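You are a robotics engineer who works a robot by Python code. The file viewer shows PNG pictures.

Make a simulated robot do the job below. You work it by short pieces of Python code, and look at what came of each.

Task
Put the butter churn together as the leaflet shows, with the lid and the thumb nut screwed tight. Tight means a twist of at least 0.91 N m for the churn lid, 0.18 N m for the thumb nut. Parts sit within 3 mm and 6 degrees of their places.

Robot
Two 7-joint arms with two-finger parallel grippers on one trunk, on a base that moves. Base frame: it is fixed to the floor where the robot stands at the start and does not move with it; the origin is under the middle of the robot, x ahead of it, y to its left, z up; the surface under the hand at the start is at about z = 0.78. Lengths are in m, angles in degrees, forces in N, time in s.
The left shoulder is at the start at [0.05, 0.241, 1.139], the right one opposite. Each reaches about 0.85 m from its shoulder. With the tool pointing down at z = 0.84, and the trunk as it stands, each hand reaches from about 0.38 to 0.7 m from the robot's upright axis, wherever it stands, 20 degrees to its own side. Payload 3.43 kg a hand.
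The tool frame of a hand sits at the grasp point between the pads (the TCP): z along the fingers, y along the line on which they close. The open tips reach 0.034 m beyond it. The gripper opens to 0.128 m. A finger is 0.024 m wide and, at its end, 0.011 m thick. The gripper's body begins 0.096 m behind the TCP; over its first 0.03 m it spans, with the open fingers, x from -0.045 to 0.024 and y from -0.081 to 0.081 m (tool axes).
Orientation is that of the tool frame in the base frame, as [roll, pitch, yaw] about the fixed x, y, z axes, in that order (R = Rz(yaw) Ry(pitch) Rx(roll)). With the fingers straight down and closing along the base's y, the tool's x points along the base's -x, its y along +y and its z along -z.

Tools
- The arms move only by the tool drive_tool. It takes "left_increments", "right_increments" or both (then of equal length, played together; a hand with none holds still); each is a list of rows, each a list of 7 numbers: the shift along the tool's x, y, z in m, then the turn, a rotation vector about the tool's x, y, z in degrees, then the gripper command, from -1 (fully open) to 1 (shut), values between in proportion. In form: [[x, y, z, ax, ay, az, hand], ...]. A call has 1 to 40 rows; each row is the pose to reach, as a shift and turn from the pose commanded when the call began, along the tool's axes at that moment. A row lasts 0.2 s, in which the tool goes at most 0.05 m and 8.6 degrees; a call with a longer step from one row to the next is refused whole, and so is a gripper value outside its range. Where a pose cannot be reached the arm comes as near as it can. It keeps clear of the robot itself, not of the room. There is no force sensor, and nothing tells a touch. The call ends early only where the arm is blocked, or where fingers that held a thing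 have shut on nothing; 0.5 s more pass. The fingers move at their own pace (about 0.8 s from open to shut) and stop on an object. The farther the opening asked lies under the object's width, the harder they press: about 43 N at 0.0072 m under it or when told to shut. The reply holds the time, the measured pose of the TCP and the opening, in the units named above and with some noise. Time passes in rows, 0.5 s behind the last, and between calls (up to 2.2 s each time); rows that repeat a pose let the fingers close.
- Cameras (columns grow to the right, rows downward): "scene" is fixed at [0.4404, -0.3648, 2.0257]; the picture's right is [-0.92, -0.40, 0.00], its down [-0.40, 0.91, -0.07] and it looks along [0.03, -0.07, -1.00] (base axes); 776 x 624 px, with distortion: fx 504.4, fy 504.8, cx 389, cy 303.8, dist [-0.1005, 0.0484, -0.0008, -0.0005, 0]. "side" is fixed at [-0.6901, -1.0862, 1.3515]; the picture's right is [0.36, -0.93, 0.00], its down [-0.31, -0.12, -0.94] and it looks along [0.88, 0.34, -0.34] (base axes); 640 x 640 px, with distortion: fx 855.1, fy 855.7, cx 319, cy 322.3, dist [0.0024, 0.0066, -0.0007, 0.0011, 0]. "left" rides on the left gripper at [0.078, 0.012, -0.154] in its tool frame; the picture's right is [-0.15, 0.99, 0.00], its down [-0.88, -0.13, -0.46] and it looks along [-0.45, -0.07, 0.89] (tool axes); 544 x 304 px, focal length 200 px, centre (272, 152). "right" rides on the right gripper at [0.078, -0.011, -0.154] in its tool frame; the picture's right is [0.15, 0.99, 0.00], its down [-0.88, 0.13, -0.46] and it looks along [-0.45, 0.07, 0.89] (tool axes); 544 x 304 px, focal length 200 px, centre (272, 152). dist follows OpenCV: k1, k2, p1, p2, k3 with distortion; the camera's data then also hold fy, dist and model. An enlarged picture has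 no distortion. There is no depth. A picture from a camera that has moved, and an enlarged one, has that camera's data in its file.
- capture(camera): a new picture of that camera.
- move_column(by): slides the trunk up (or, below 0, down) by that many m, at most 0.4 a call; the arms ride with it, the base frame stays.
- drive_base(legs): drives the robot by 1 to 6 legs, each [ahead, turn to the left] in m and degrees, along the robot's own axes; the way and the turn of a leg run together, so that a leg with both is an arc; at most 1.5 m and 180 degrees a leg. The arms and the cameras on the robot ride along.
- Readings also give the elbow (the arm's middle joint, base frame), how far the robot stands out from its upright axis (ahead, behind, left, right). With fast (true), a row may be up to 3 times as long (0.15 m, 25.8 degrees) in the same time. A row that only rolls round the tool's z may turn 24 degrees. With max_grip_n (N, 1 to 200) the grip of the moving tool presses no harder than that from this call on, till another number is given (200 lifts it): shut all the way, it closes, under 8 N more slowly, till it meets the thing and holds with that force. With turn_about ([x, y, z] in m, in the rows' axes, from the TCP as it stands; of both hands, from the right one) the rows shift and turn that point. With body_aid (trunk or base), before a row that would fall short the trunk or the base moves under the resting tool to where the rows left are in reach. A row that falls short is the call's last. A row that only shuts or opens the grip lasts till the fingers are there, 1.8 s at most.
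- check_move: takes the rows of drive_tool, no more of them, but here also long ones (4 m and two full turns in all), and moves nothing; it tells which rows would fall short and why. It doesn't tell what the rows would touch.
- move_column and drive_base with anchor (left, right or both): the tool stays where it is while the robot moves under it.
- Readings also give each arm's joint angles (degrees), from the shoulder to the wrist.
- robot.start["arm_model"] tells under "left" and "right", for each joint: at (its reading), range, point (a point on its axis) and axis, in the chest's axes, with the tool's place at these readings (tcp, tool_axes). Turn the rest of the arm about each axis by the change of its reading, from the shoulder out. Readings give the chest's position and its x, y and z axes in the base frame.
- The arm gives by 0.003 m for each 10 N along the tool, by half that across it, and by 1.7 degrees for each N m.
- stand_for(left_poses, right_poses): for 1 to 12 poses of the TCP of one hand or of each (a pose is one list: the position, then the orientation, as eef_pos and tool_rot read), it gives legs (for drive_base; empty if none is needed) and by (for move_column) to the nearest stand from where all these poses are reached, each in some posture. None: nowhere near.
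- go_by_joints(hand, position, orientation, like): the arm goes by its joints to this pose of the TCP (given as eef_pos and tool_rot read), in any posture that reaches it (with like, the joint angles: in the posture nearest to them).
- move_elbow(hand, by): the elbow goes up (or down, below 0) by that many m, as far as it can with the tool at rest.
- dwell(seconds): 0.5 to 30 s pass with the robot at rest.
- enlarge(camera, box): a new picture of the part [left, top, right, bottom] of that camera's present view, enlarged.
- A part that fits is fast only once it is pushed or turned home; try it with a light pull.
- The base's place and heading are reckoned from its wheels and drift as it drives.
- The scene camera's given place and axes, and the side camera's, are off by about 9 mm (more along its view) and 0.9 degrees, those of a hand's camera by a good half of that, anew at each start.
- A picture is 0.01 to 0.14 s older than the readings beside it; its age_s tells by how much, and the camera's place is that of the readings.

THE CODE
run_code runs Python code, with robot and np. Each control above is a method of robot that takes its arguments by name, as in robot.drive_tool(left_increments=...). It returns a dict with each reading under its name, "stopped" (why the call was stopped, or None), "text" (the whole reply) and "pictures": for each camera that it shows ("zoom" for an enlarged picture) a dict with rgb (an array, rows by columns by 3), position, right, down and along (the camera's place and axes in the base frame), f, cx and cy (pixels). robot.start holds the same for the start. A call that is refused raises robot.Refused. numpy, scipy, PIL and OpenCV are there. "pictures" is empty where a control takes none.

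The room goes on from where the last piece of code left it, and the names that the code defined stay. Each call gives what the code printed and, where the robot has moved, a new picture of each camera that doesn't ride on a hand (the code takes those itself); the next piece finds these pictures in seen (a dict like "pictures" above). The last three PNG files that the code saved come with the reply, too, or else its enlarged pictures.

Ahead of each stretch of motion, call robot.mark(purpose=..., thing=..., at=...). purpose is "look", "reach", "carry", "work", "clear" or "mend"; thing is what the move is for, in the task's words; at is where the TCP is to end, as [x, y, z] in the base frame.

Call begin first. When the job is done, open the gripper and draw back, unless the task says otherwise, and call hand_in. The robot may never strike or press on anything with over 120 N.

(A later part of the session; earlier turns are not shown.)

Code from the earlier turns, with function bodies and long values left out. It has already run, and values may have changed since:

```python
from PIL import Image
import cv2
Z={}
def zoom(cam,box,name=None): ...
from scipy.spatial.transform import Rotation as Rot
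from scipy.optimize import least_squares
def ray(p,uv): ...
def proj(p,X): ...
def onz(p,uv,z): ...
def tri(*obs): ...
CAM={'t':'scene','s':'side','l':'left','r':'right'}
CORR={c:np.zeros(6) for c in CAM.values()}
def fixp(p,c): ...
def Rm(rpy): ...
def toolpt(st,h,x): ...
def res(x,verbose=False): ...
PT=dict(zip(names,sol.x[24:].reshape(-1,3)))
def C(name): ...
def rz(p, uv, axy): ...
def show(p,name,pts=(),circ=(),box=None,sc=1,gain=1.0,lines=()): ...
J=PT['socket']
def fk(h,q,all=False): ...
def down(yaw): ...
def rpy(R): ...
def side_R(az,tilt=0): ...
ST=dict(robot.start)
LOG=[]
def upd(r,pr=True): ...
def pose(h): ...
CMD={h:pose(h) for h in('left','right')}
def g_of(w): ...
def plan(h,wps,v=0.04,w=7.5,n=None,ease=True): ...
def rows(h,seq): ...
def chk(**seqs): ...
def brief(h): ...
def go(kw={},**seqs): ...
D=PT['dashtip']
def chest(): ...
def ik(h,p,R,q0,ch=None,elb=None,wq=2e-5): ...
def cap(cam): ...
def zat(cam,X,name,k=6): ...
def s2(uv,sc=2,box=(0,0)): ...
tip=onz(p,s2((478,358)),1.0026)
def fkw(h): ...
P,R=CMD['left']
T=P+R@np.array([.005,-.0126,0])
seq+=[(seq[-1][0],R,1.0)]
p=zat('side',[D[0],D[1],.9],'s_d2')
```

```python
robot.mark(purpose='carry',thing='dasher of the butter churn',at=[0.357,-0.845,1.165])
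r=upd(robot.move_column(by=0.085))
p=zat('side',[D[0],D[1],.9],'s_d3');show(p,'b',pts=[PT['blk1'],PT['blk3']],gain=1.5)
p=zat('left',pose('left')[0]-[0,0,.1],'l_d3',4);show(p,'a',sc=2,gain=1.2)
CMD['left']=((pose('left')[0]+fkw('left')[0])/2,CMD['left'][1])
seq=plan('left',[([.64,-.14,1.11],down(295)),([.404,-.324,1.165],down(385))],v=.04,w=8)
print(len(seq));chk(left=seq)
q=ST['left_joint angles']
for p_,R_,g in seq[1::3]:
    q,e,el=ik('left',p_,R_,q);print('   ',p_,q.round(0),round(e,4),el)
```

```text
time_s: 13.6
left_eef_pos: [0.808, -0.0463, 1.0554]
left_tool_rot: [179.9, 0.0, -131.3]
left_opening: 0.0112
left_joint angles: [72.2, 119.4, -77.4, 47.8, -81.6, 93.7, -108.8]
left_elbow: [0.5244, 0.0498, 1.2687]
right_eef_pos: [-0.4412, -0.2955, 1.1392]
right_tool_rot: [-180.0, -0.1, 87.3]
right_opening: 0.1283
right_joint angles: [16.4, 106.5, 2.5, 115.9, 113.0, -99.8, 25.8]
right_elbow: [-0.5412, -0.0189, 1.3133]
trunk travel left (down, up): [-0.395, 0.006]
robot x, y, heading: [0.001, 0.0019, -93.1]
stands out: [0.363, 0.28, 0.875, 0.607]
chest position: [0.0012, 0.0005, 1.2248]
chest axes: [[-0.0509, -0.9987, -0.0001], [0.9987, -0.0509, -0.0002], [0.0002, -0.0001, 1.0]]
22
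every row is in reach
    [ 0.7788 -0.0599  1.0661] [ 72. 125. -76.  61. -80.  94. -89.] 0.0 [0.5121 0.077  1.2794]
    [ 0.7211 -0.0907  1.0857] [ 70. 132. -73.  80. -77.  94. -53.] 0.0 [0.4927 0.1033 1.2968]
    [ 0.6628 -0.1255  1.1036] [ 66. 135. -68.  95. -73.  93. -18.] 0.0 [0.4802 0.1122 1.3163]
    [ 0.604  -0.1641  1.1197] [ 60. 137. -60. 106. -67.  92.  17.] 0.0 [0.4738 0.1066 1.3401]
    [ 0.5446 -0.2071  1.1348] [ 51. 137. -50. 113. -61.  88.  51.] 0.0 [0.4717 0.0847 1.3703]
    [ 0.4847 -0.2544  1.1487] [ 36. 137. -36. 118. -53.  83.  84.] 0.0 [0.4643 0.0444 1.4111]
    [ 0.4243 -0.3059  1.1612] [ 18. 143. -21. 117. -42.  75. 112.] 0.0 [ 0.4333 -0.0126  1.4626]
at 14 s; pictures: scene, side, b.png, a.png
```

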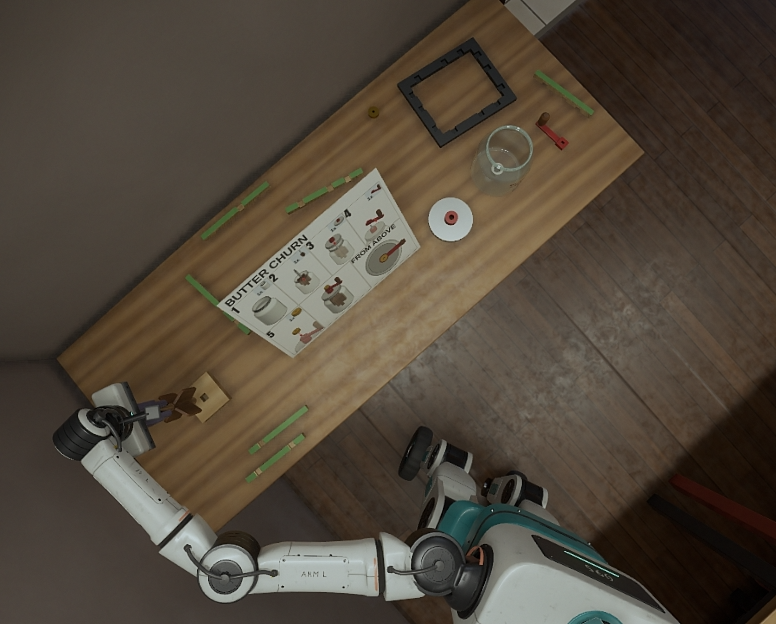

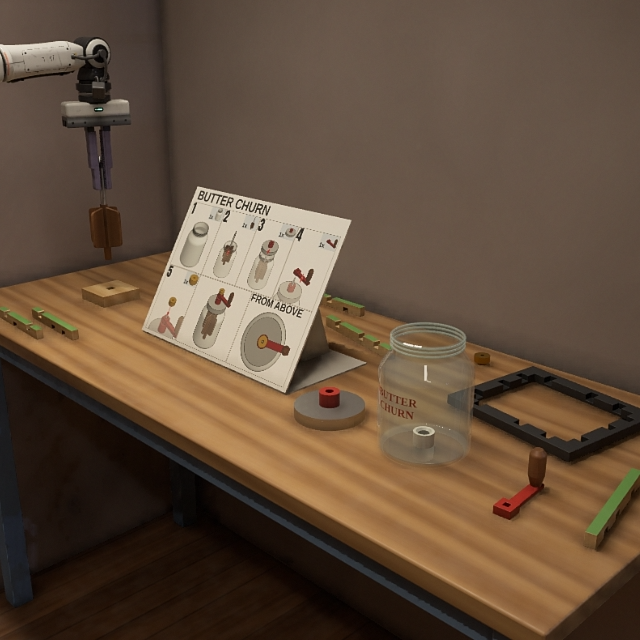

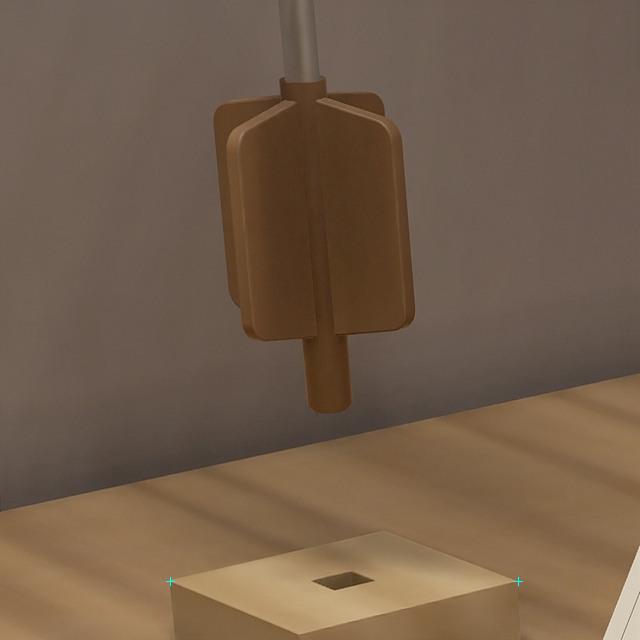

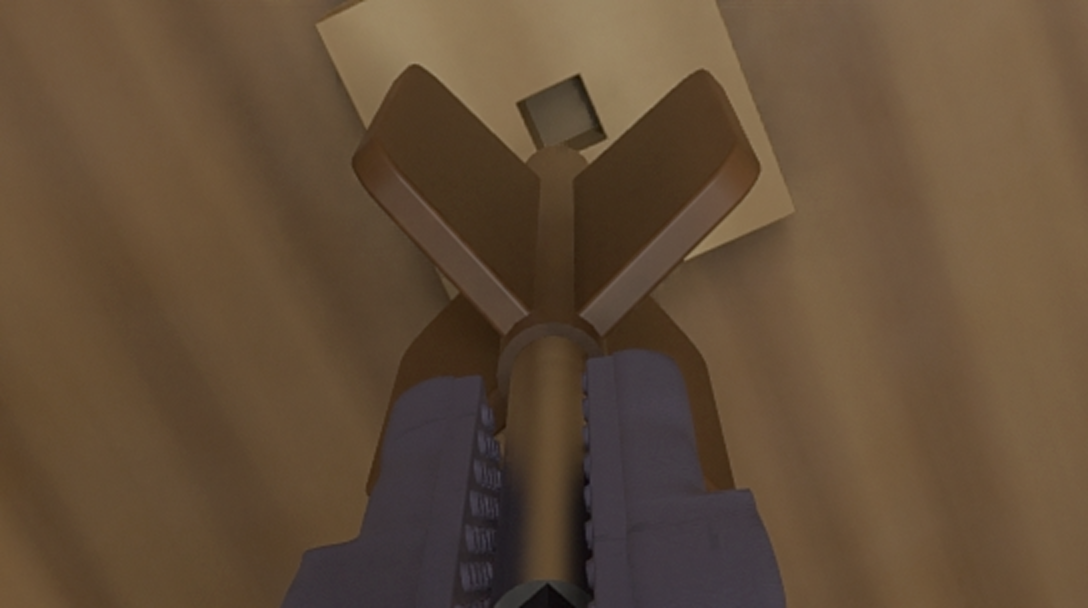

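```python
print('pin bottom',rz(C('s_d3'),(306,404),D),rz(C('s_d3'),(352,402),D),'wood top',rz(C('s_d3'),(280,81),D))
r=go(left=seq)
if not r['stopped'] and pose('left')[0][2]>1.158:
    r=upd(robot.drive_base(legs=[[0.51,-2.0]]))
    p=zat('left',pose('left')[0]-[0,0,.22],'l_j1',3);show(p,'a',sc=2,gain=1.2)
    p=zat('side',[J[0],J[1],1.02],'s_j1',3);show(p,'b',gain=1.3)
```

```text
pin bottom (-0.0077, 0.8701) (0.0084, 0.8697) wood top (-0.0064, 0.9872)
left t 18.6 [ 0.4053 -0.3236  1.1632] [179.7, 0.3, 25.0] open 0.0112 err mm [ 1.3  0.4 -1.8] deg [-0.4   0.15  0.  ] 
   q [17.9, 130.7, -9.4, 116.3, -50.1, 83.5, 132.0] elbow [0.4772, -0.0319, 1.4179] chest [0.0, 0.001, 1.2239]
time_s: 21.7
left_eef_pos: [0.3623, -0.8583, 1.1638]
left_tool_rot: [179.9, 0.1, 23.2]
left_opening: 0.0112
left_joint angles: [17.7, 130.8, -9.3, 116.2, -50.0, 83.6, 131.9]
left_elbow: [0.4422, -0.5676, 1.4176]
right_eef_pos: [-0.4828, -0.8013, 1.1397]
right_tool_rot: [-180.0, 0.1, 85.3]
right_opening: 0.1283
right_joint angles: [16.1, 106.7, 2.8, 115.7, 113.2, -99.9, 25.7]
right_elbow: [-0.5756, -0.5221, 1.3165]
trunk travel left (down, up): [-0.395, 0.006]
robot x, y, heading: [-0.0328, -0.5221, -94.9]
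stands out: [0.371, 0.28, 0.547, 0.606]
chest position: [-0.0329, -0.5201, 1.2238]
chest axes: [[-0.0826, -0.9966, 0.0008], [0.9966, -0.0826, -0.0001], [0.0002, 0.0008, 1.0]]
at 22 s; pictures: scene, side, a.png, b.png
```

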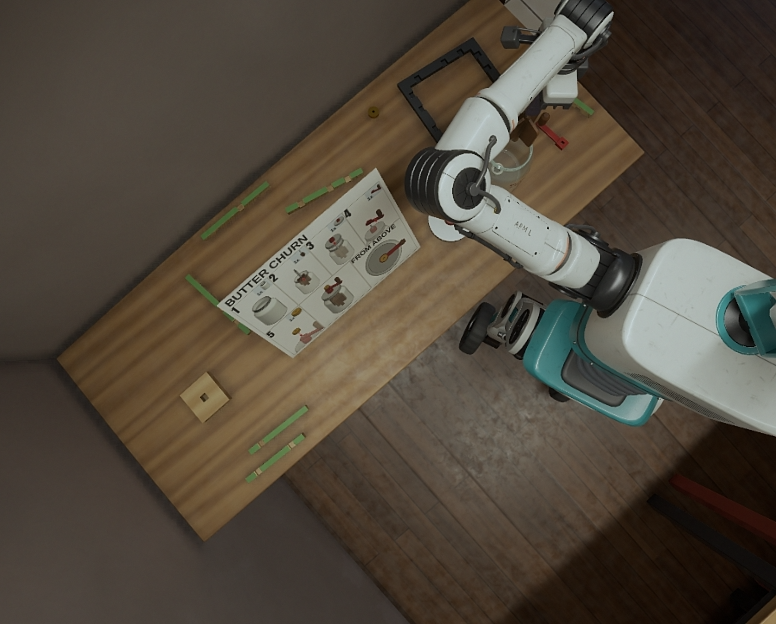

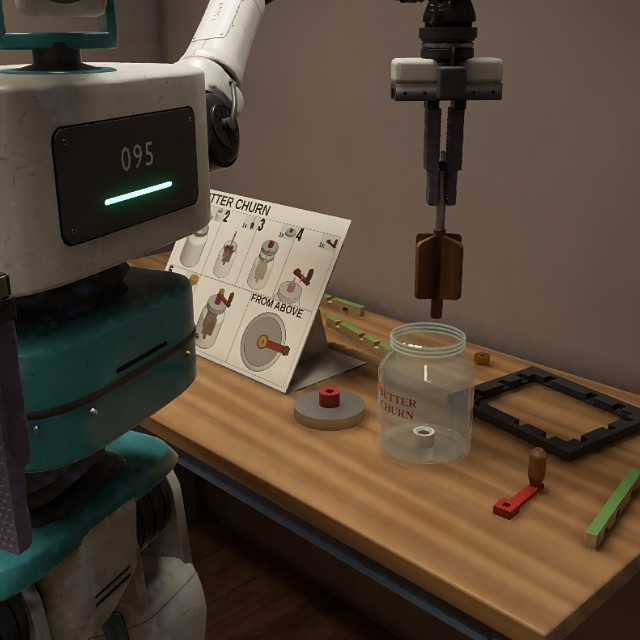

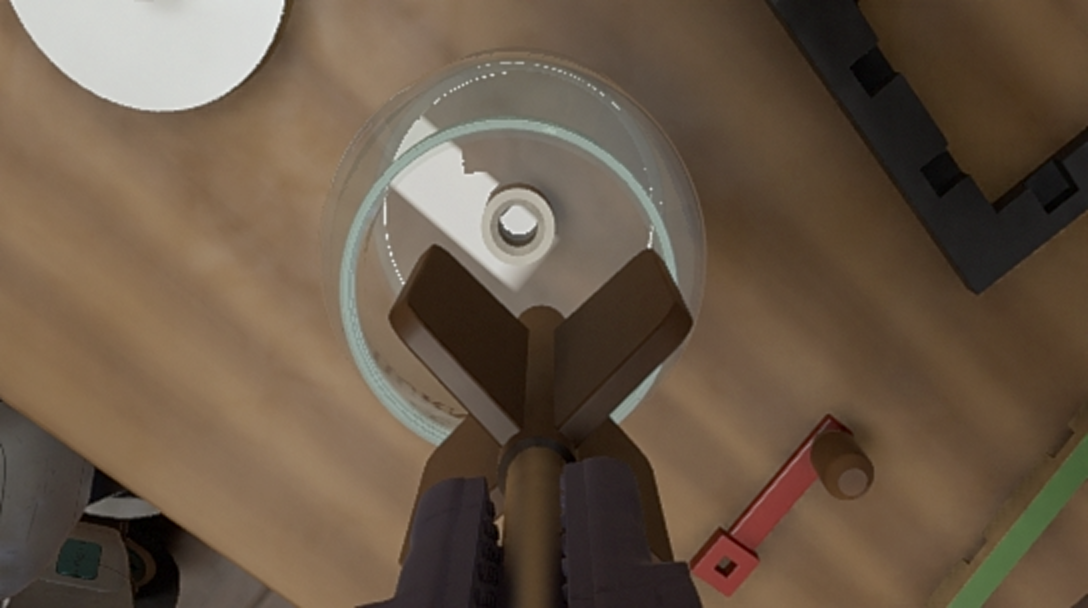

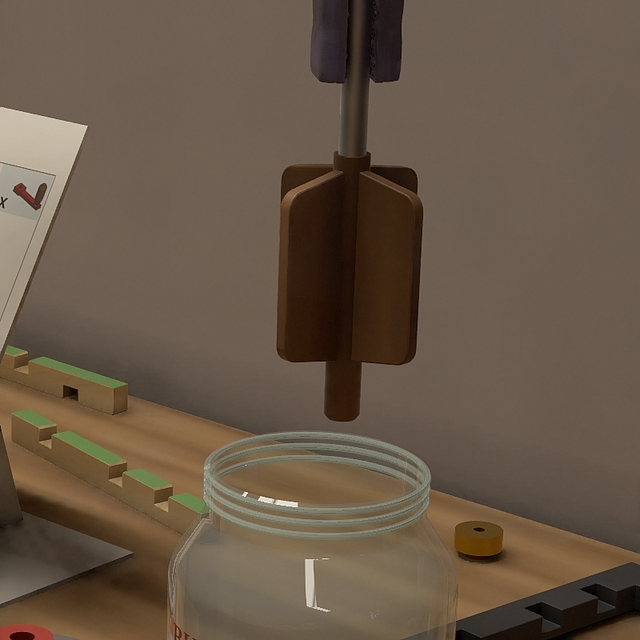

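```python
p=zat('left',(PT['nut']+PT['fB'])/2+[0,-.03,0],'l_j2',2.4);show(p,'a',pts=[PT[k] for k in('nut','fA','fB')],sc=2,gain=1.5)
p=zat('left',PT['lidhole']+[.02,.04,0],'l_j3',3);show(p,'b',pts=[PT[k] for k in('lidhole','lBR','lN')],sc=2,gain=1.2)
p=zat('side',pose('left')[0]-[0,0,.02],'s_j2',6);show(p,'c',pts=[toolpt(ST,'left',[x,y,.034]) for x in(-.012,) for y in(-.0056,.0056)],gain=1.6)
```

```text
at 22 s; pictures: a.png, b.png, c.png
```

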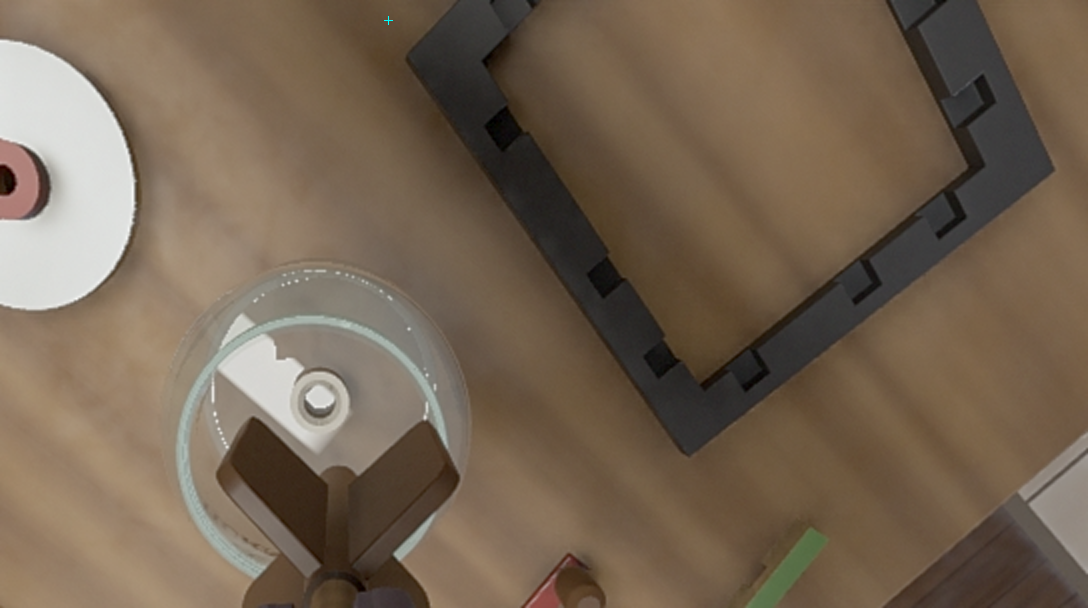

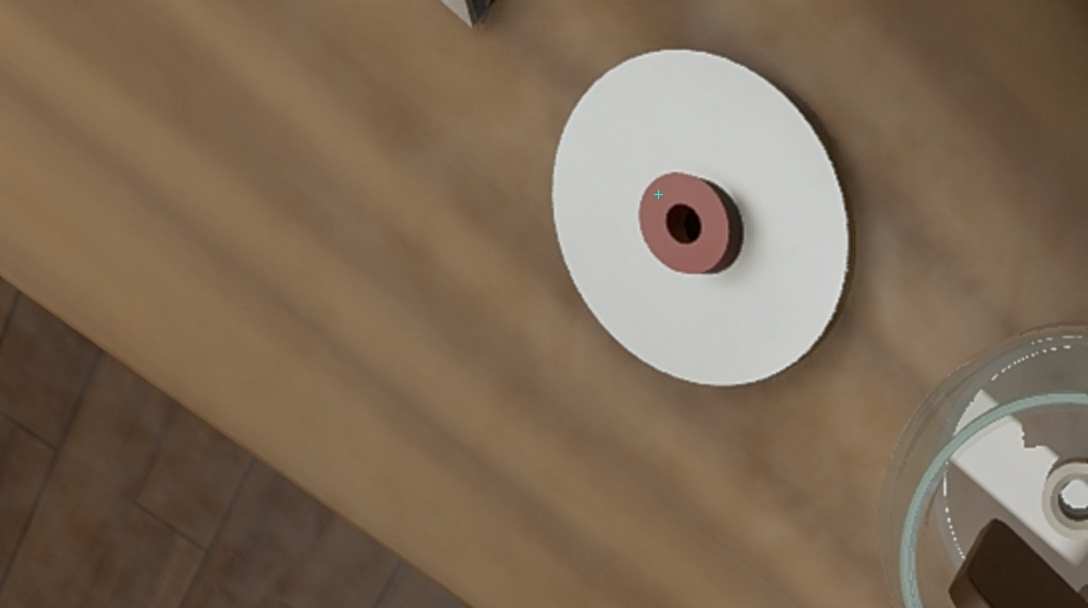

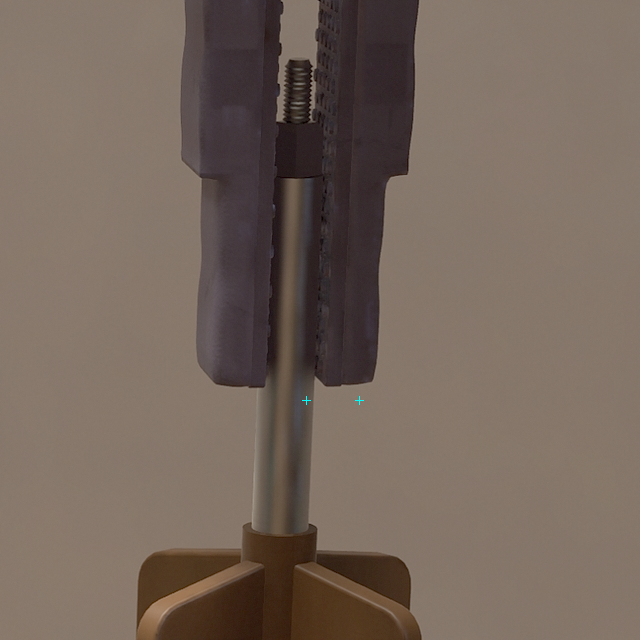

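```python
O2=[('l_j1','socket',(518,227)),('l_j1','fC',(975,293)),('l_j1','crankhole',(725,566)),('l_j1','knobtop',(852,482)),('l_j2','fB',(409,55)),('l_j2','fC',(689,456)),('l_j2','socket',(320,401)),('l_j3','lidhole',(683,223))]
for a,k,uv in O2: print(k,onz(C(a),s2(uv),PT[k][2])-PT[k])
print('fk',fkw('left')[0],'meas',pose('left')[0],'from cam',Z['l_j1']['position']-pose('left')[1]@[.078,.012,-.154])
J0=PT['socket'].copy()
def TW(x,X): return Rot.from_euler('z',x[3]).apply(np.array(X)-J0)+J0+x[:3]
def Tcam(x,p):
    q=dict(p);q['position']=TW(x,p['position'])
    for k in('right','down','along'): q[k]=Rot.from_euler('z',x[3]).apply(p[k])
    return q
def f(x):
    o=[]
    for a,k,uv in O2: o+=list((proj(C(a),TW(x,PT[k]))-s2(uv))/0.7)
    o+=list((proj(Tcam(x,C('s_j2')),toolpt(ST,'left',[-.012,0,.034]))-(294.5,385.5))/5)
    return o
s=least_squares(f,np.zeros(4),x_scale=.01);print(s.x,np.degrees(s.x[3]),np.round(s.fun,1))
```

```text
socket [-0.0097 -0.0089  0.    ]
fC [-0.0128 -0.0086  0.    ]
crankhole [-0.011  -0.0062  0.    ]
knobtop [-0.0128 -0.0077  0.    ]
fB [-0.0098 -0.0126  0.    ]
fC [-0.0127 -0.0098  0.    ]
socket [-0.0089 -0.0088  0.    ]
lidhole [-0.0068 -0.0094  0.    ]
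fk [ 0.3615 -0.8567  1.1643] meas [ 0.3623 -0.8583  1.1638] from cam [ 0.3611 -0.8567  1.1658]
[-0.0095 -0.0089 -0.0004 -0.0179] -1.0257523254581895 [ 0.1 -0.5  0.8  0.5  0.1  1.2  0.3 -0.7 -1.3 -0.9 -0.9  0.1 -0.1  0.8  1.4 -0.1  1.5  0.1]
at 22 s; pictures: none, as the robot has not moved
```

```python
XW=s.x.copy();PT0=dict(PT);PT={k:TW(XW,v) for k,v in PT0.items()}
def CP(cam,p):
    q=fixp(p,CORR[cam]);return Tcam(XW,q) if cam in('scene','side') else q
def C(name): return CP(CAM[name[0]],Z[name])
def zat(cam,X,name,k=6):
    p=CP(cam,cap(cam));u=proj(p,X);H,W=p['rgb'].shape[:2];w=int(np.ceil(W/k));h=int(np.ceil(H/k))
    x0=int(np.clip(u[0]-w/2,0,W-w));y0=int(np.clip(u[1]-h/2,0,H-h))
    zoom(cam,[x0,y0,x0+w,y0+h],name);Z[name]['st']=dict(ST);return C(name)
J=PT['socket']
P=(fkw('left')[0]+pose('left')[0]+Z['l_j1']['position']-pose('left')[1]@[.078,.012,-.154])/3
CMD['left']=(P,down(23.2));CMD['right']=((fkw('right')[0]+pose('right')[0])/2,pose('right')[1])
# pin's end from the hand camera: its near edge, less the radius
p=C('l_j1');e=onz(p,s2((541,305)),P[2]-.186);d=p['position'][:2]-e[:2];pin=e-np.r_[d/np.linalg.norm(d)*.008,0]
print('P',P,'pin',pin,rz(C('s_j1'),(342,414),pin),'wood',onz(p,s2((535,466)),P[2]-.069),rz(C('s_j2'),(279.5,529),P),'tip',rz(C('s_j2'),(299,59),P))
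off=(pin-P)[:2];print(off)
assert np.linalg.norm(off)<.004
T=J[:2]-off
robot.mark(purpose='carry',thing='dasher of the butter churn',at=[float(T[0]),float(T[1]),.975])
seq=plan('left',[([T[0],T[1],1.135],down(23.2)),([T[0],T[1],1.001],down(23.2))],v=.025)
if 'every row' in chk(left=seq)['text']: go(left=seq)
P=CMD['left'][0];cs=[(J,.015),(P+[off[0],off[1],-.186],.008)]
p=zat('left',J,'l_j4',6);show(p,'a',circ=cs,sc=2,gain=1.2)
p=zat('side',J+[0,0,.02],'s_j4',6);show(p,'b',circ=cs,gain=1.3,box=[160,200,480,520],sc=3)
```

```text
P [ 0.3616 -0.8572  1.1646] pin [ 0.3616 -0.8571  0.9786] (0.0009, 0.9782) wood [ 0.3635 -0.8555  1.0956] (0.0002, 1.0964) tip (0.0, 1.1963)
[-0.      0.0001]
every row is in reach
left t 23.9 [ 0.3626 -0.8501  0.9994] [-180.0, 0.0, 23.2] open 0.0112 err mm [ 0.4 -2.7 -1.6] deg [0. 0. 0.] 
   q [8.6, 121.4, -25.1, 128.0, -72.1, 60.4, 141.7] elbow [0.4725, -0.6104, 1.3779] chest [-0.0334, -0.5215, 1.2241]
at 24 s; pictures: scene, side, a.png, b.png
```

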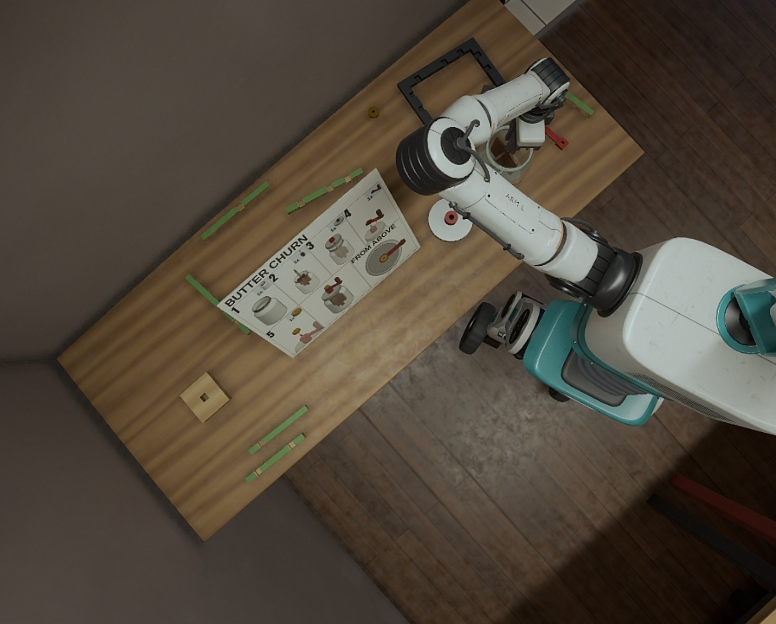

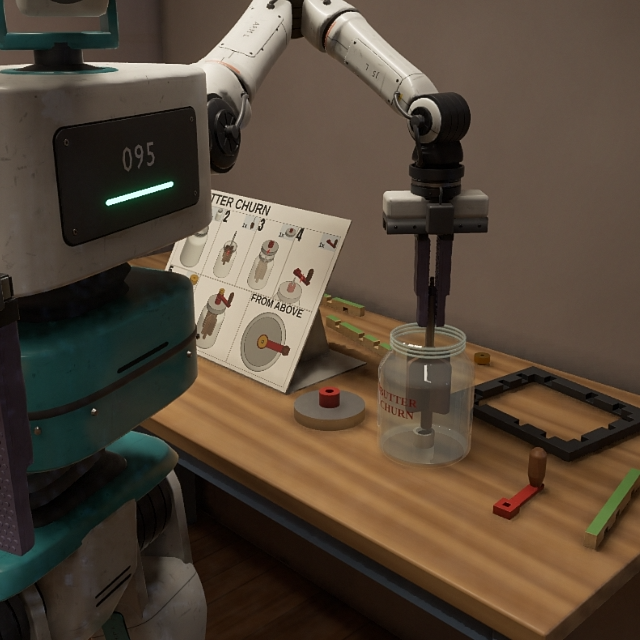

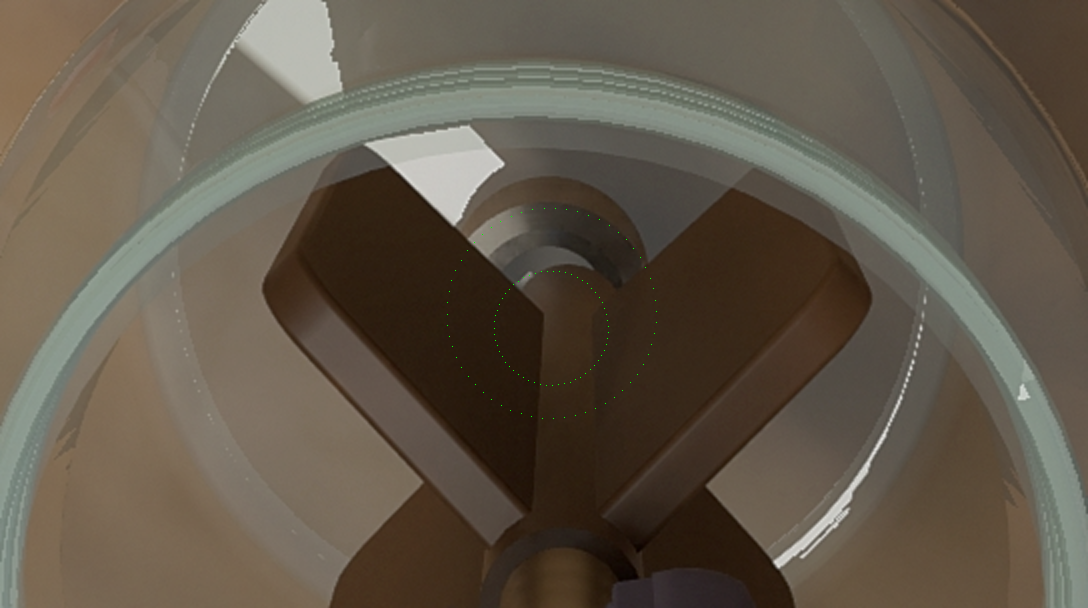

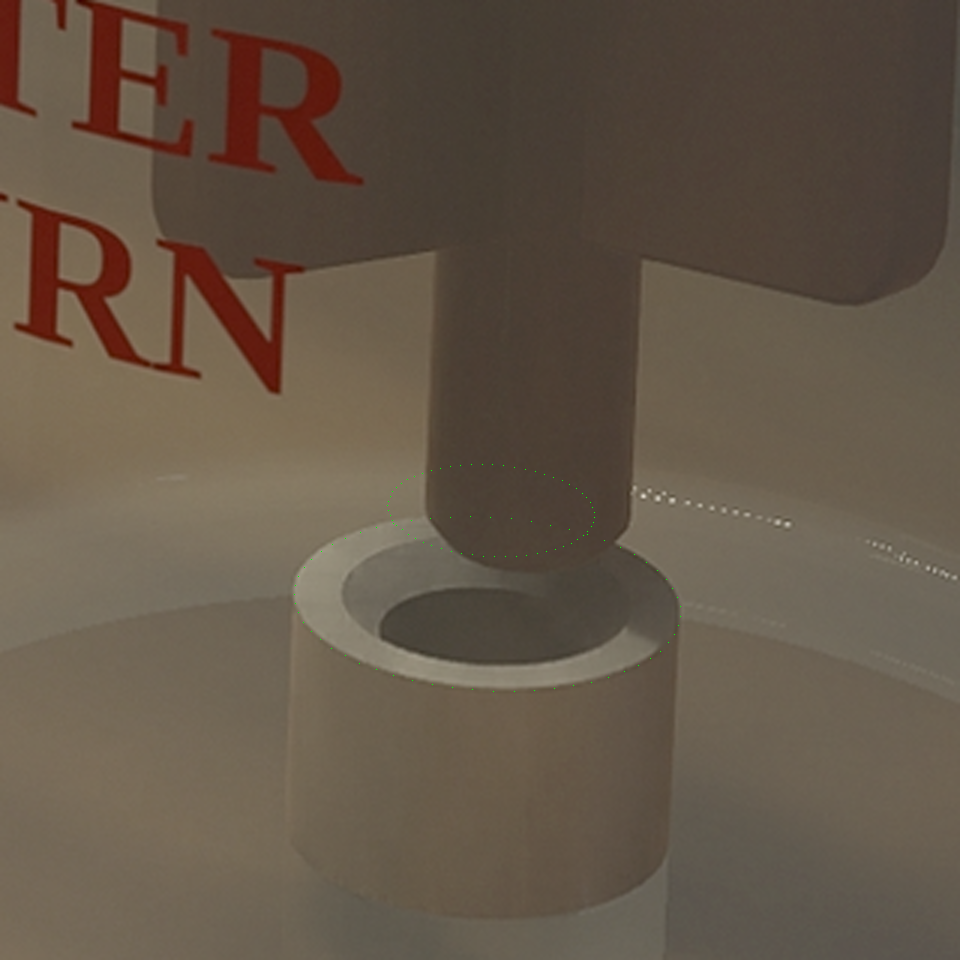

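```python
P,R=CMD['left'];T=P+[-.0007,.0029,0]
robot.mark(purpose='work',thing='dasher of the butter churn',at=[float(T[0]),float(T[1]),.969])
seq=[(T+[0,0,-dz],R,1.) for dz in(.002,.005,.011,.019,.026,.030,.033)]
go(left=seq);print('fk',fkw('left')[0])
P=pose('left')[0];cs=[(J,.015),([J[0],J[1],.9505],.0507)]
p=zat('side',J+[0,0,.02],'s_j5',6);show(p,'a',circ=cs,gain=1.3)
p=zat('side',[J[0],J[1],.96],'s_j6',6);show(p,'b',circ=cs,pts=[[J[0],J[1],1.002],[J[0],J[1],.902]],gain=1.4)
p=zat('left',J+[0,0,.1],'l_j5',3);show(p,'c',circ=cs,sc=2,gain=1.2)
print(Z['l_j5']['position']-R@[.078,.012,-.154])
```

```text
left t 25.6 [ 0.3603 -0.8456  0.9739] [179.6, -0.2, 23.1] open 0.0112 err mm [-1.2 -1.1  5.9] deg [-0.29 -0.34 -0.1 ] 
   q [5.1, 119.3, -26.3, 128.8, -77.4, 57.1, 144.9] elbow [0.4769, -0.6166, 1.3706] chest [-0.0335, -0.5214, 1.2223]
fk [ 0.3614 -0.8469  0.9727]
[ 0.3596 -0.8442  0.973 ]
at 26 s; pictures: scene, side, a.png, b.png, c.png
```

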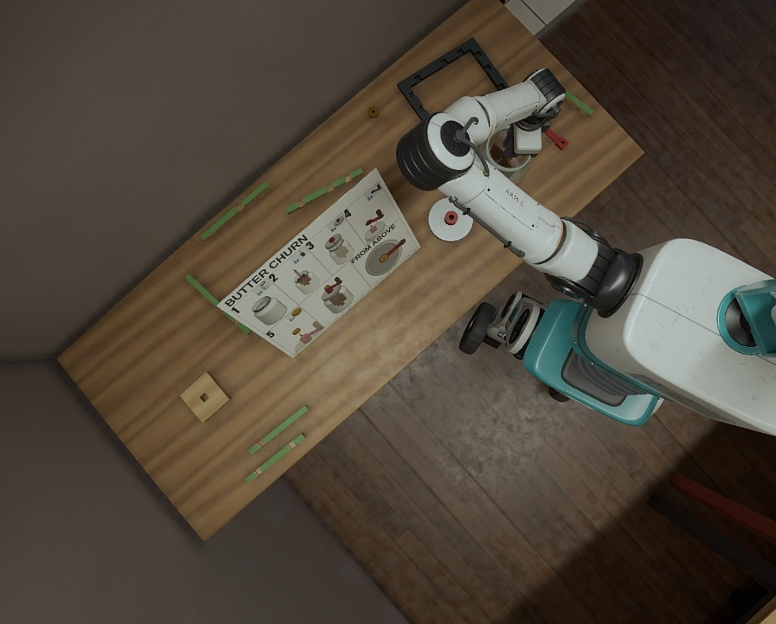

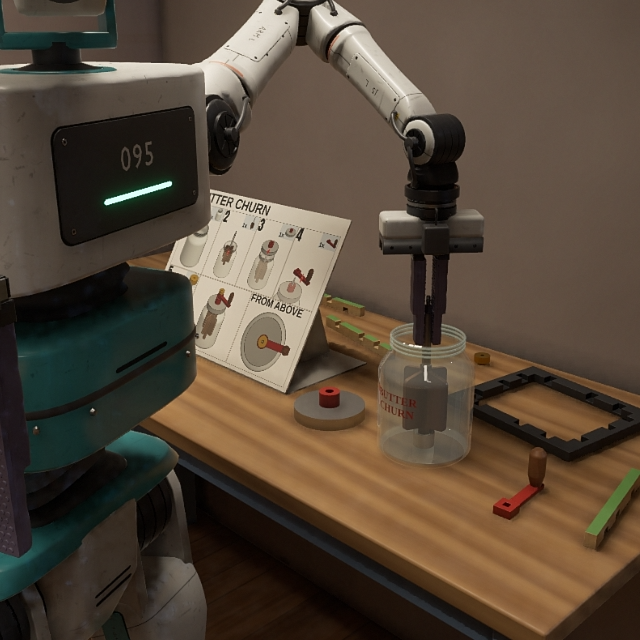

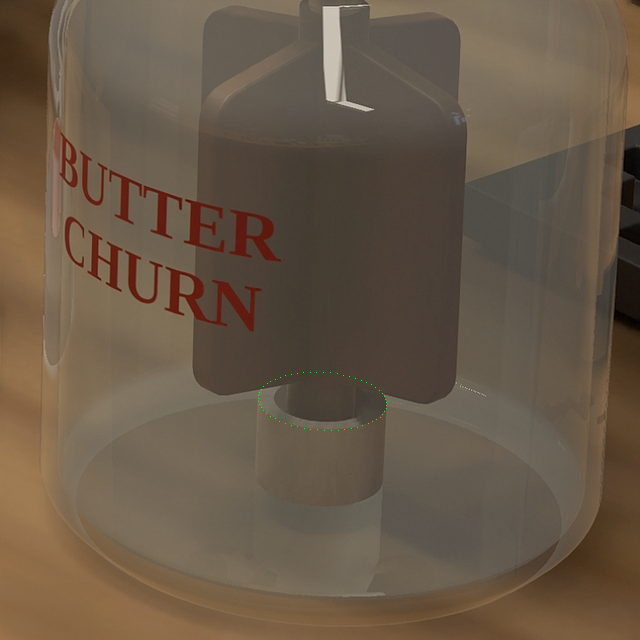

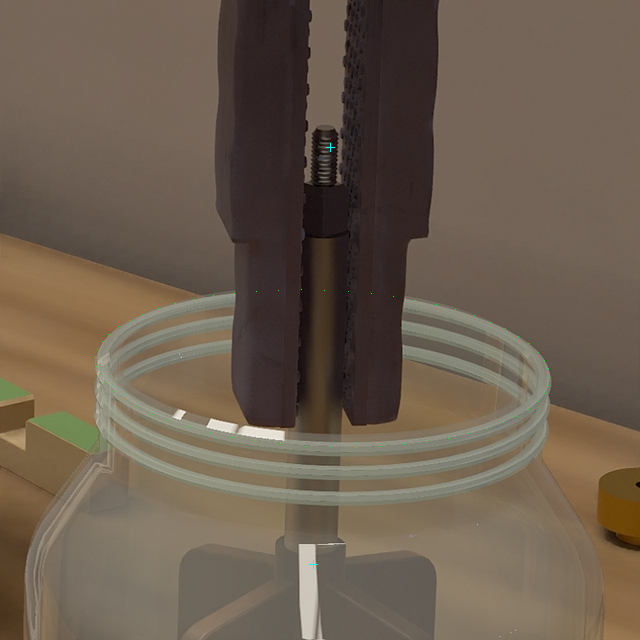

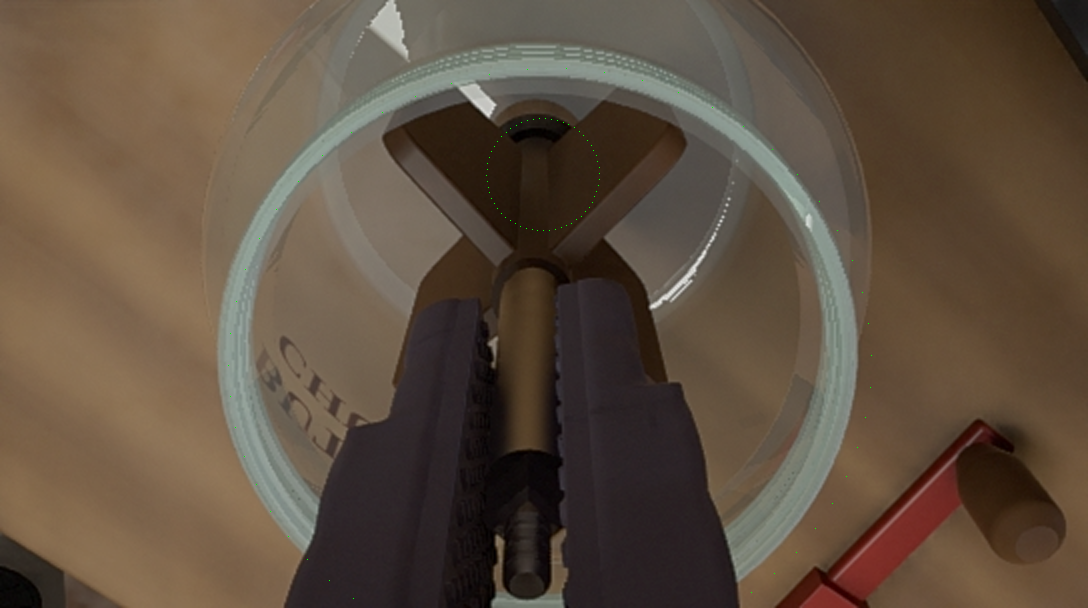

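```python
TL,TR,BL,BR=[PT[k] for k in('lTL','lTR','lBL','lBR')]
def rect(p,u0,u1,v0,v1,sc):
    W=np.linalg.norm(TR-TL);H=np.linalg.norm(BL-TL);w=int((u1-u0)*W*sc);h=int((v1-v0)*H*sc)
    cs=[TL+(TR-TL)*u+(BL-TL)*v for u,v in[(u0,v0),(u1,v0),(u1,v1),(u0,v1)]]
    M=cv2.getPerspectiveTransform(proj(p,np.array(cs)).astype(np.float32),np.float32([[0,0],[w,0],[w,h],[0,h]]))
    return cv2.warpPerspective(p['rgb'],M,(w,h),flags=cv2.INTER_CUBIC)
p=zat('side',TL+(TR-TL)*.85+(BL-TL)*.45,'s_l4');Image.fromarray(rect(p,.73,.98,.32,.58,10000)).save('a.png')
p=zat('side',TL+(TR-TL)*.42+(BL-TL)*.77,'s_l5');Image.fromarray(rect(p,.30,.55,.56,.99,8000)).save('b.png')
print(rz(C('s_j6'),(323,127),J),rz(C('s_j6'),(325,229),J))
show(C('l_j1'),'c',circ=[(J,.015),(J-[0,0,.003],.0083),(J-[0,0,.018],.0083),(J-[0,0,.023],.015)],box=[225,80,295,145],sc=12)
```

```text
(-0.0017, 1.0066) (-0.0003, 0.9828)
at 26 s; pictures: a.png, b.png, c.png
```

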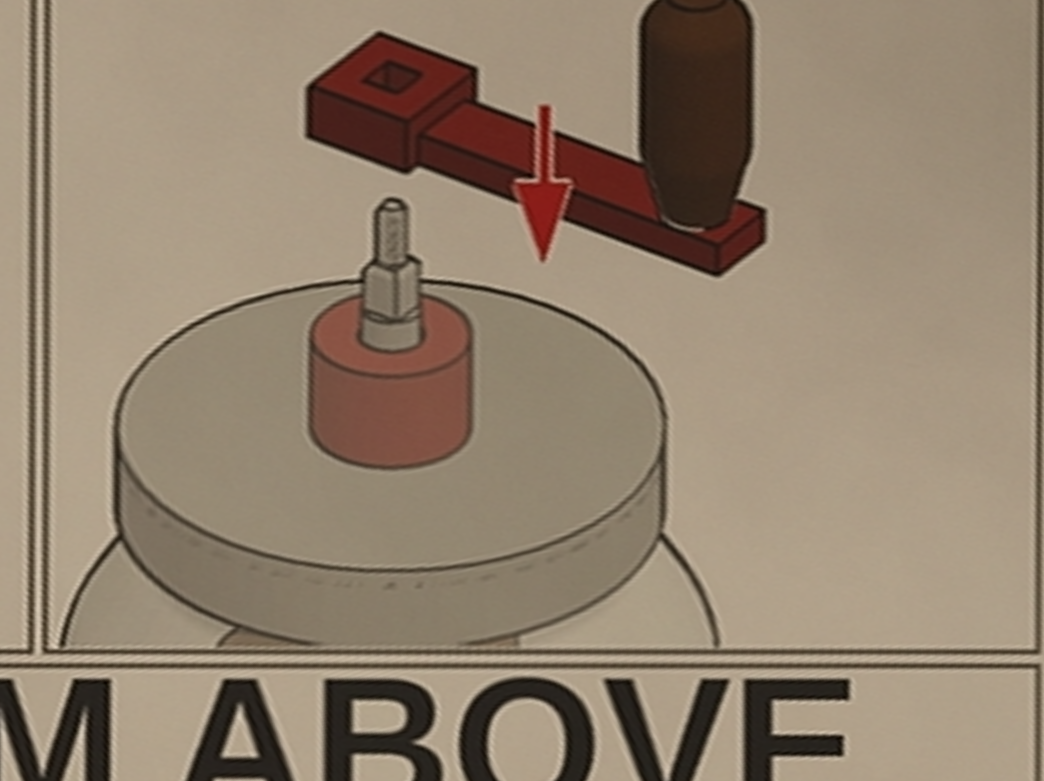

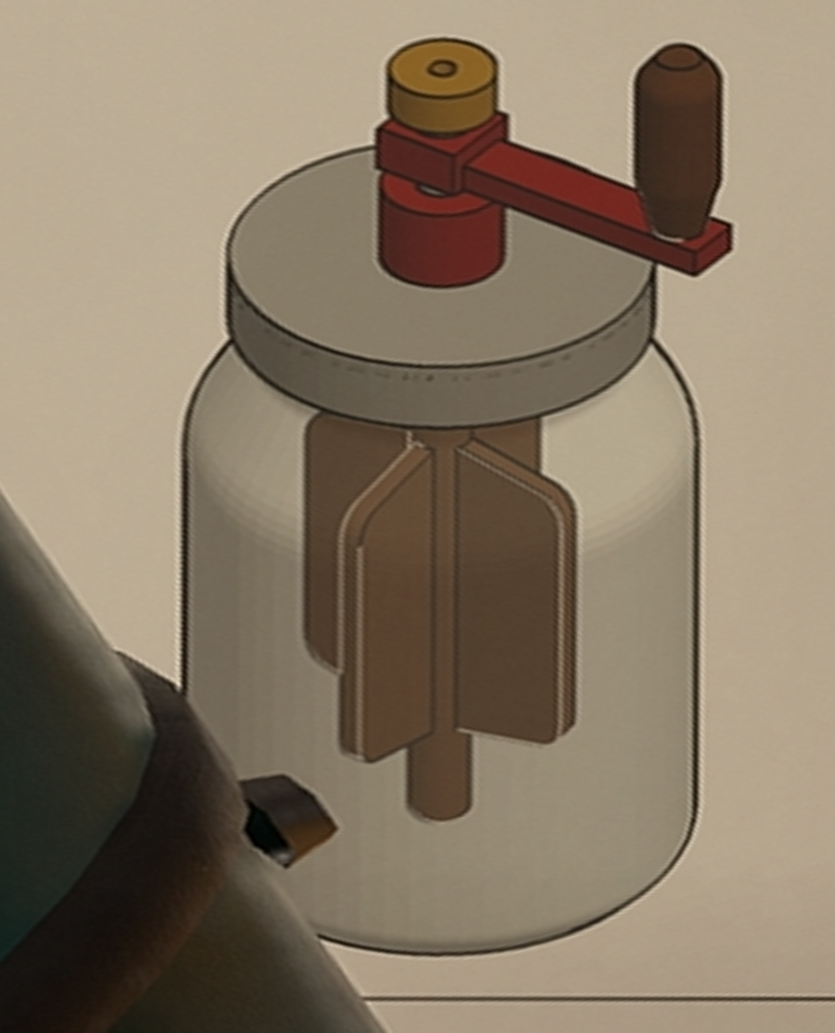

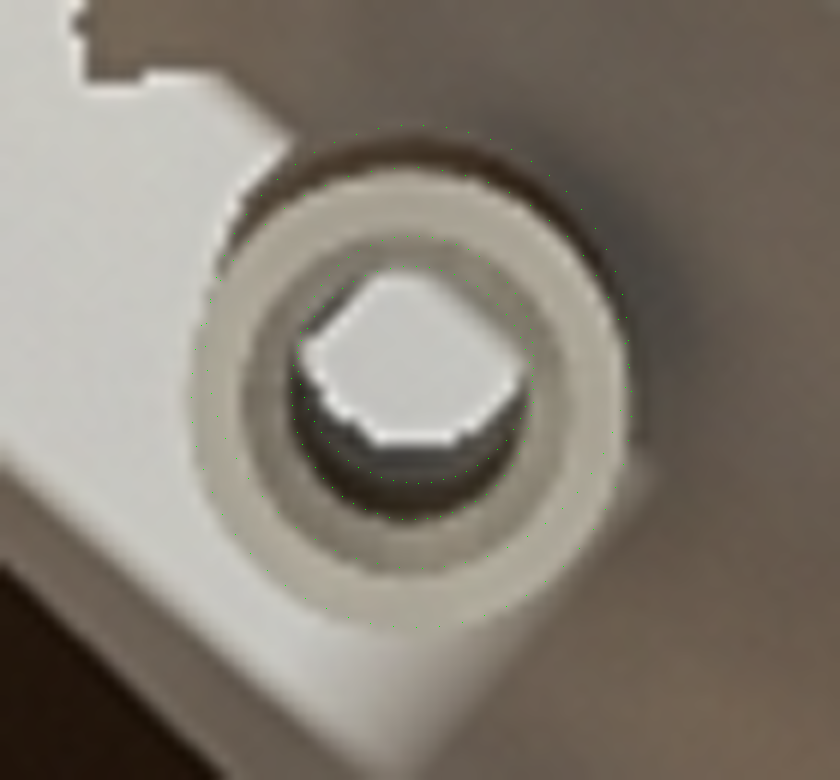

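```python
P,R=CMD['left']
robot.mark(purpose='work',thing='dasher of the butter churn',at=[float(P[0]),float(P[1]),.979])
go(left=[(P+[0,0,.006],R,1.),(P+[0,0,.011],R,1.)]);print('fk',fkw('left')[0])
p=zat('side',J+[0,0,.02],'s_j7',6);show(p,'a',circ=cs,gain=1.3)
p=zat('side',[J[0],J[1],.96],'s_j8',6);show(p,'b',circ=cs,pts=[[J[0],J[1],1.0066]],gain=1.4)
```

```text
left t 26.8 [ 0.3619 -0.8449  0.9785] [179.6, 0.2, 23.2] open 0.0112 err mm [ 0.4 -0.4 -0.5] deg [-0.45  0.03  0.  ] 
   q [6.6, 120.0, -27.1, 129.0, -76.2, 57.2, 143.9] elbow [0.4741, -0.6148, 1.3725] chest [-0.0331, -0.5216, 1.2236]
fk [ 0.3617 -0.8458  0.9784]
at 27 s; pictures: scene, side, a.png, b.png
```

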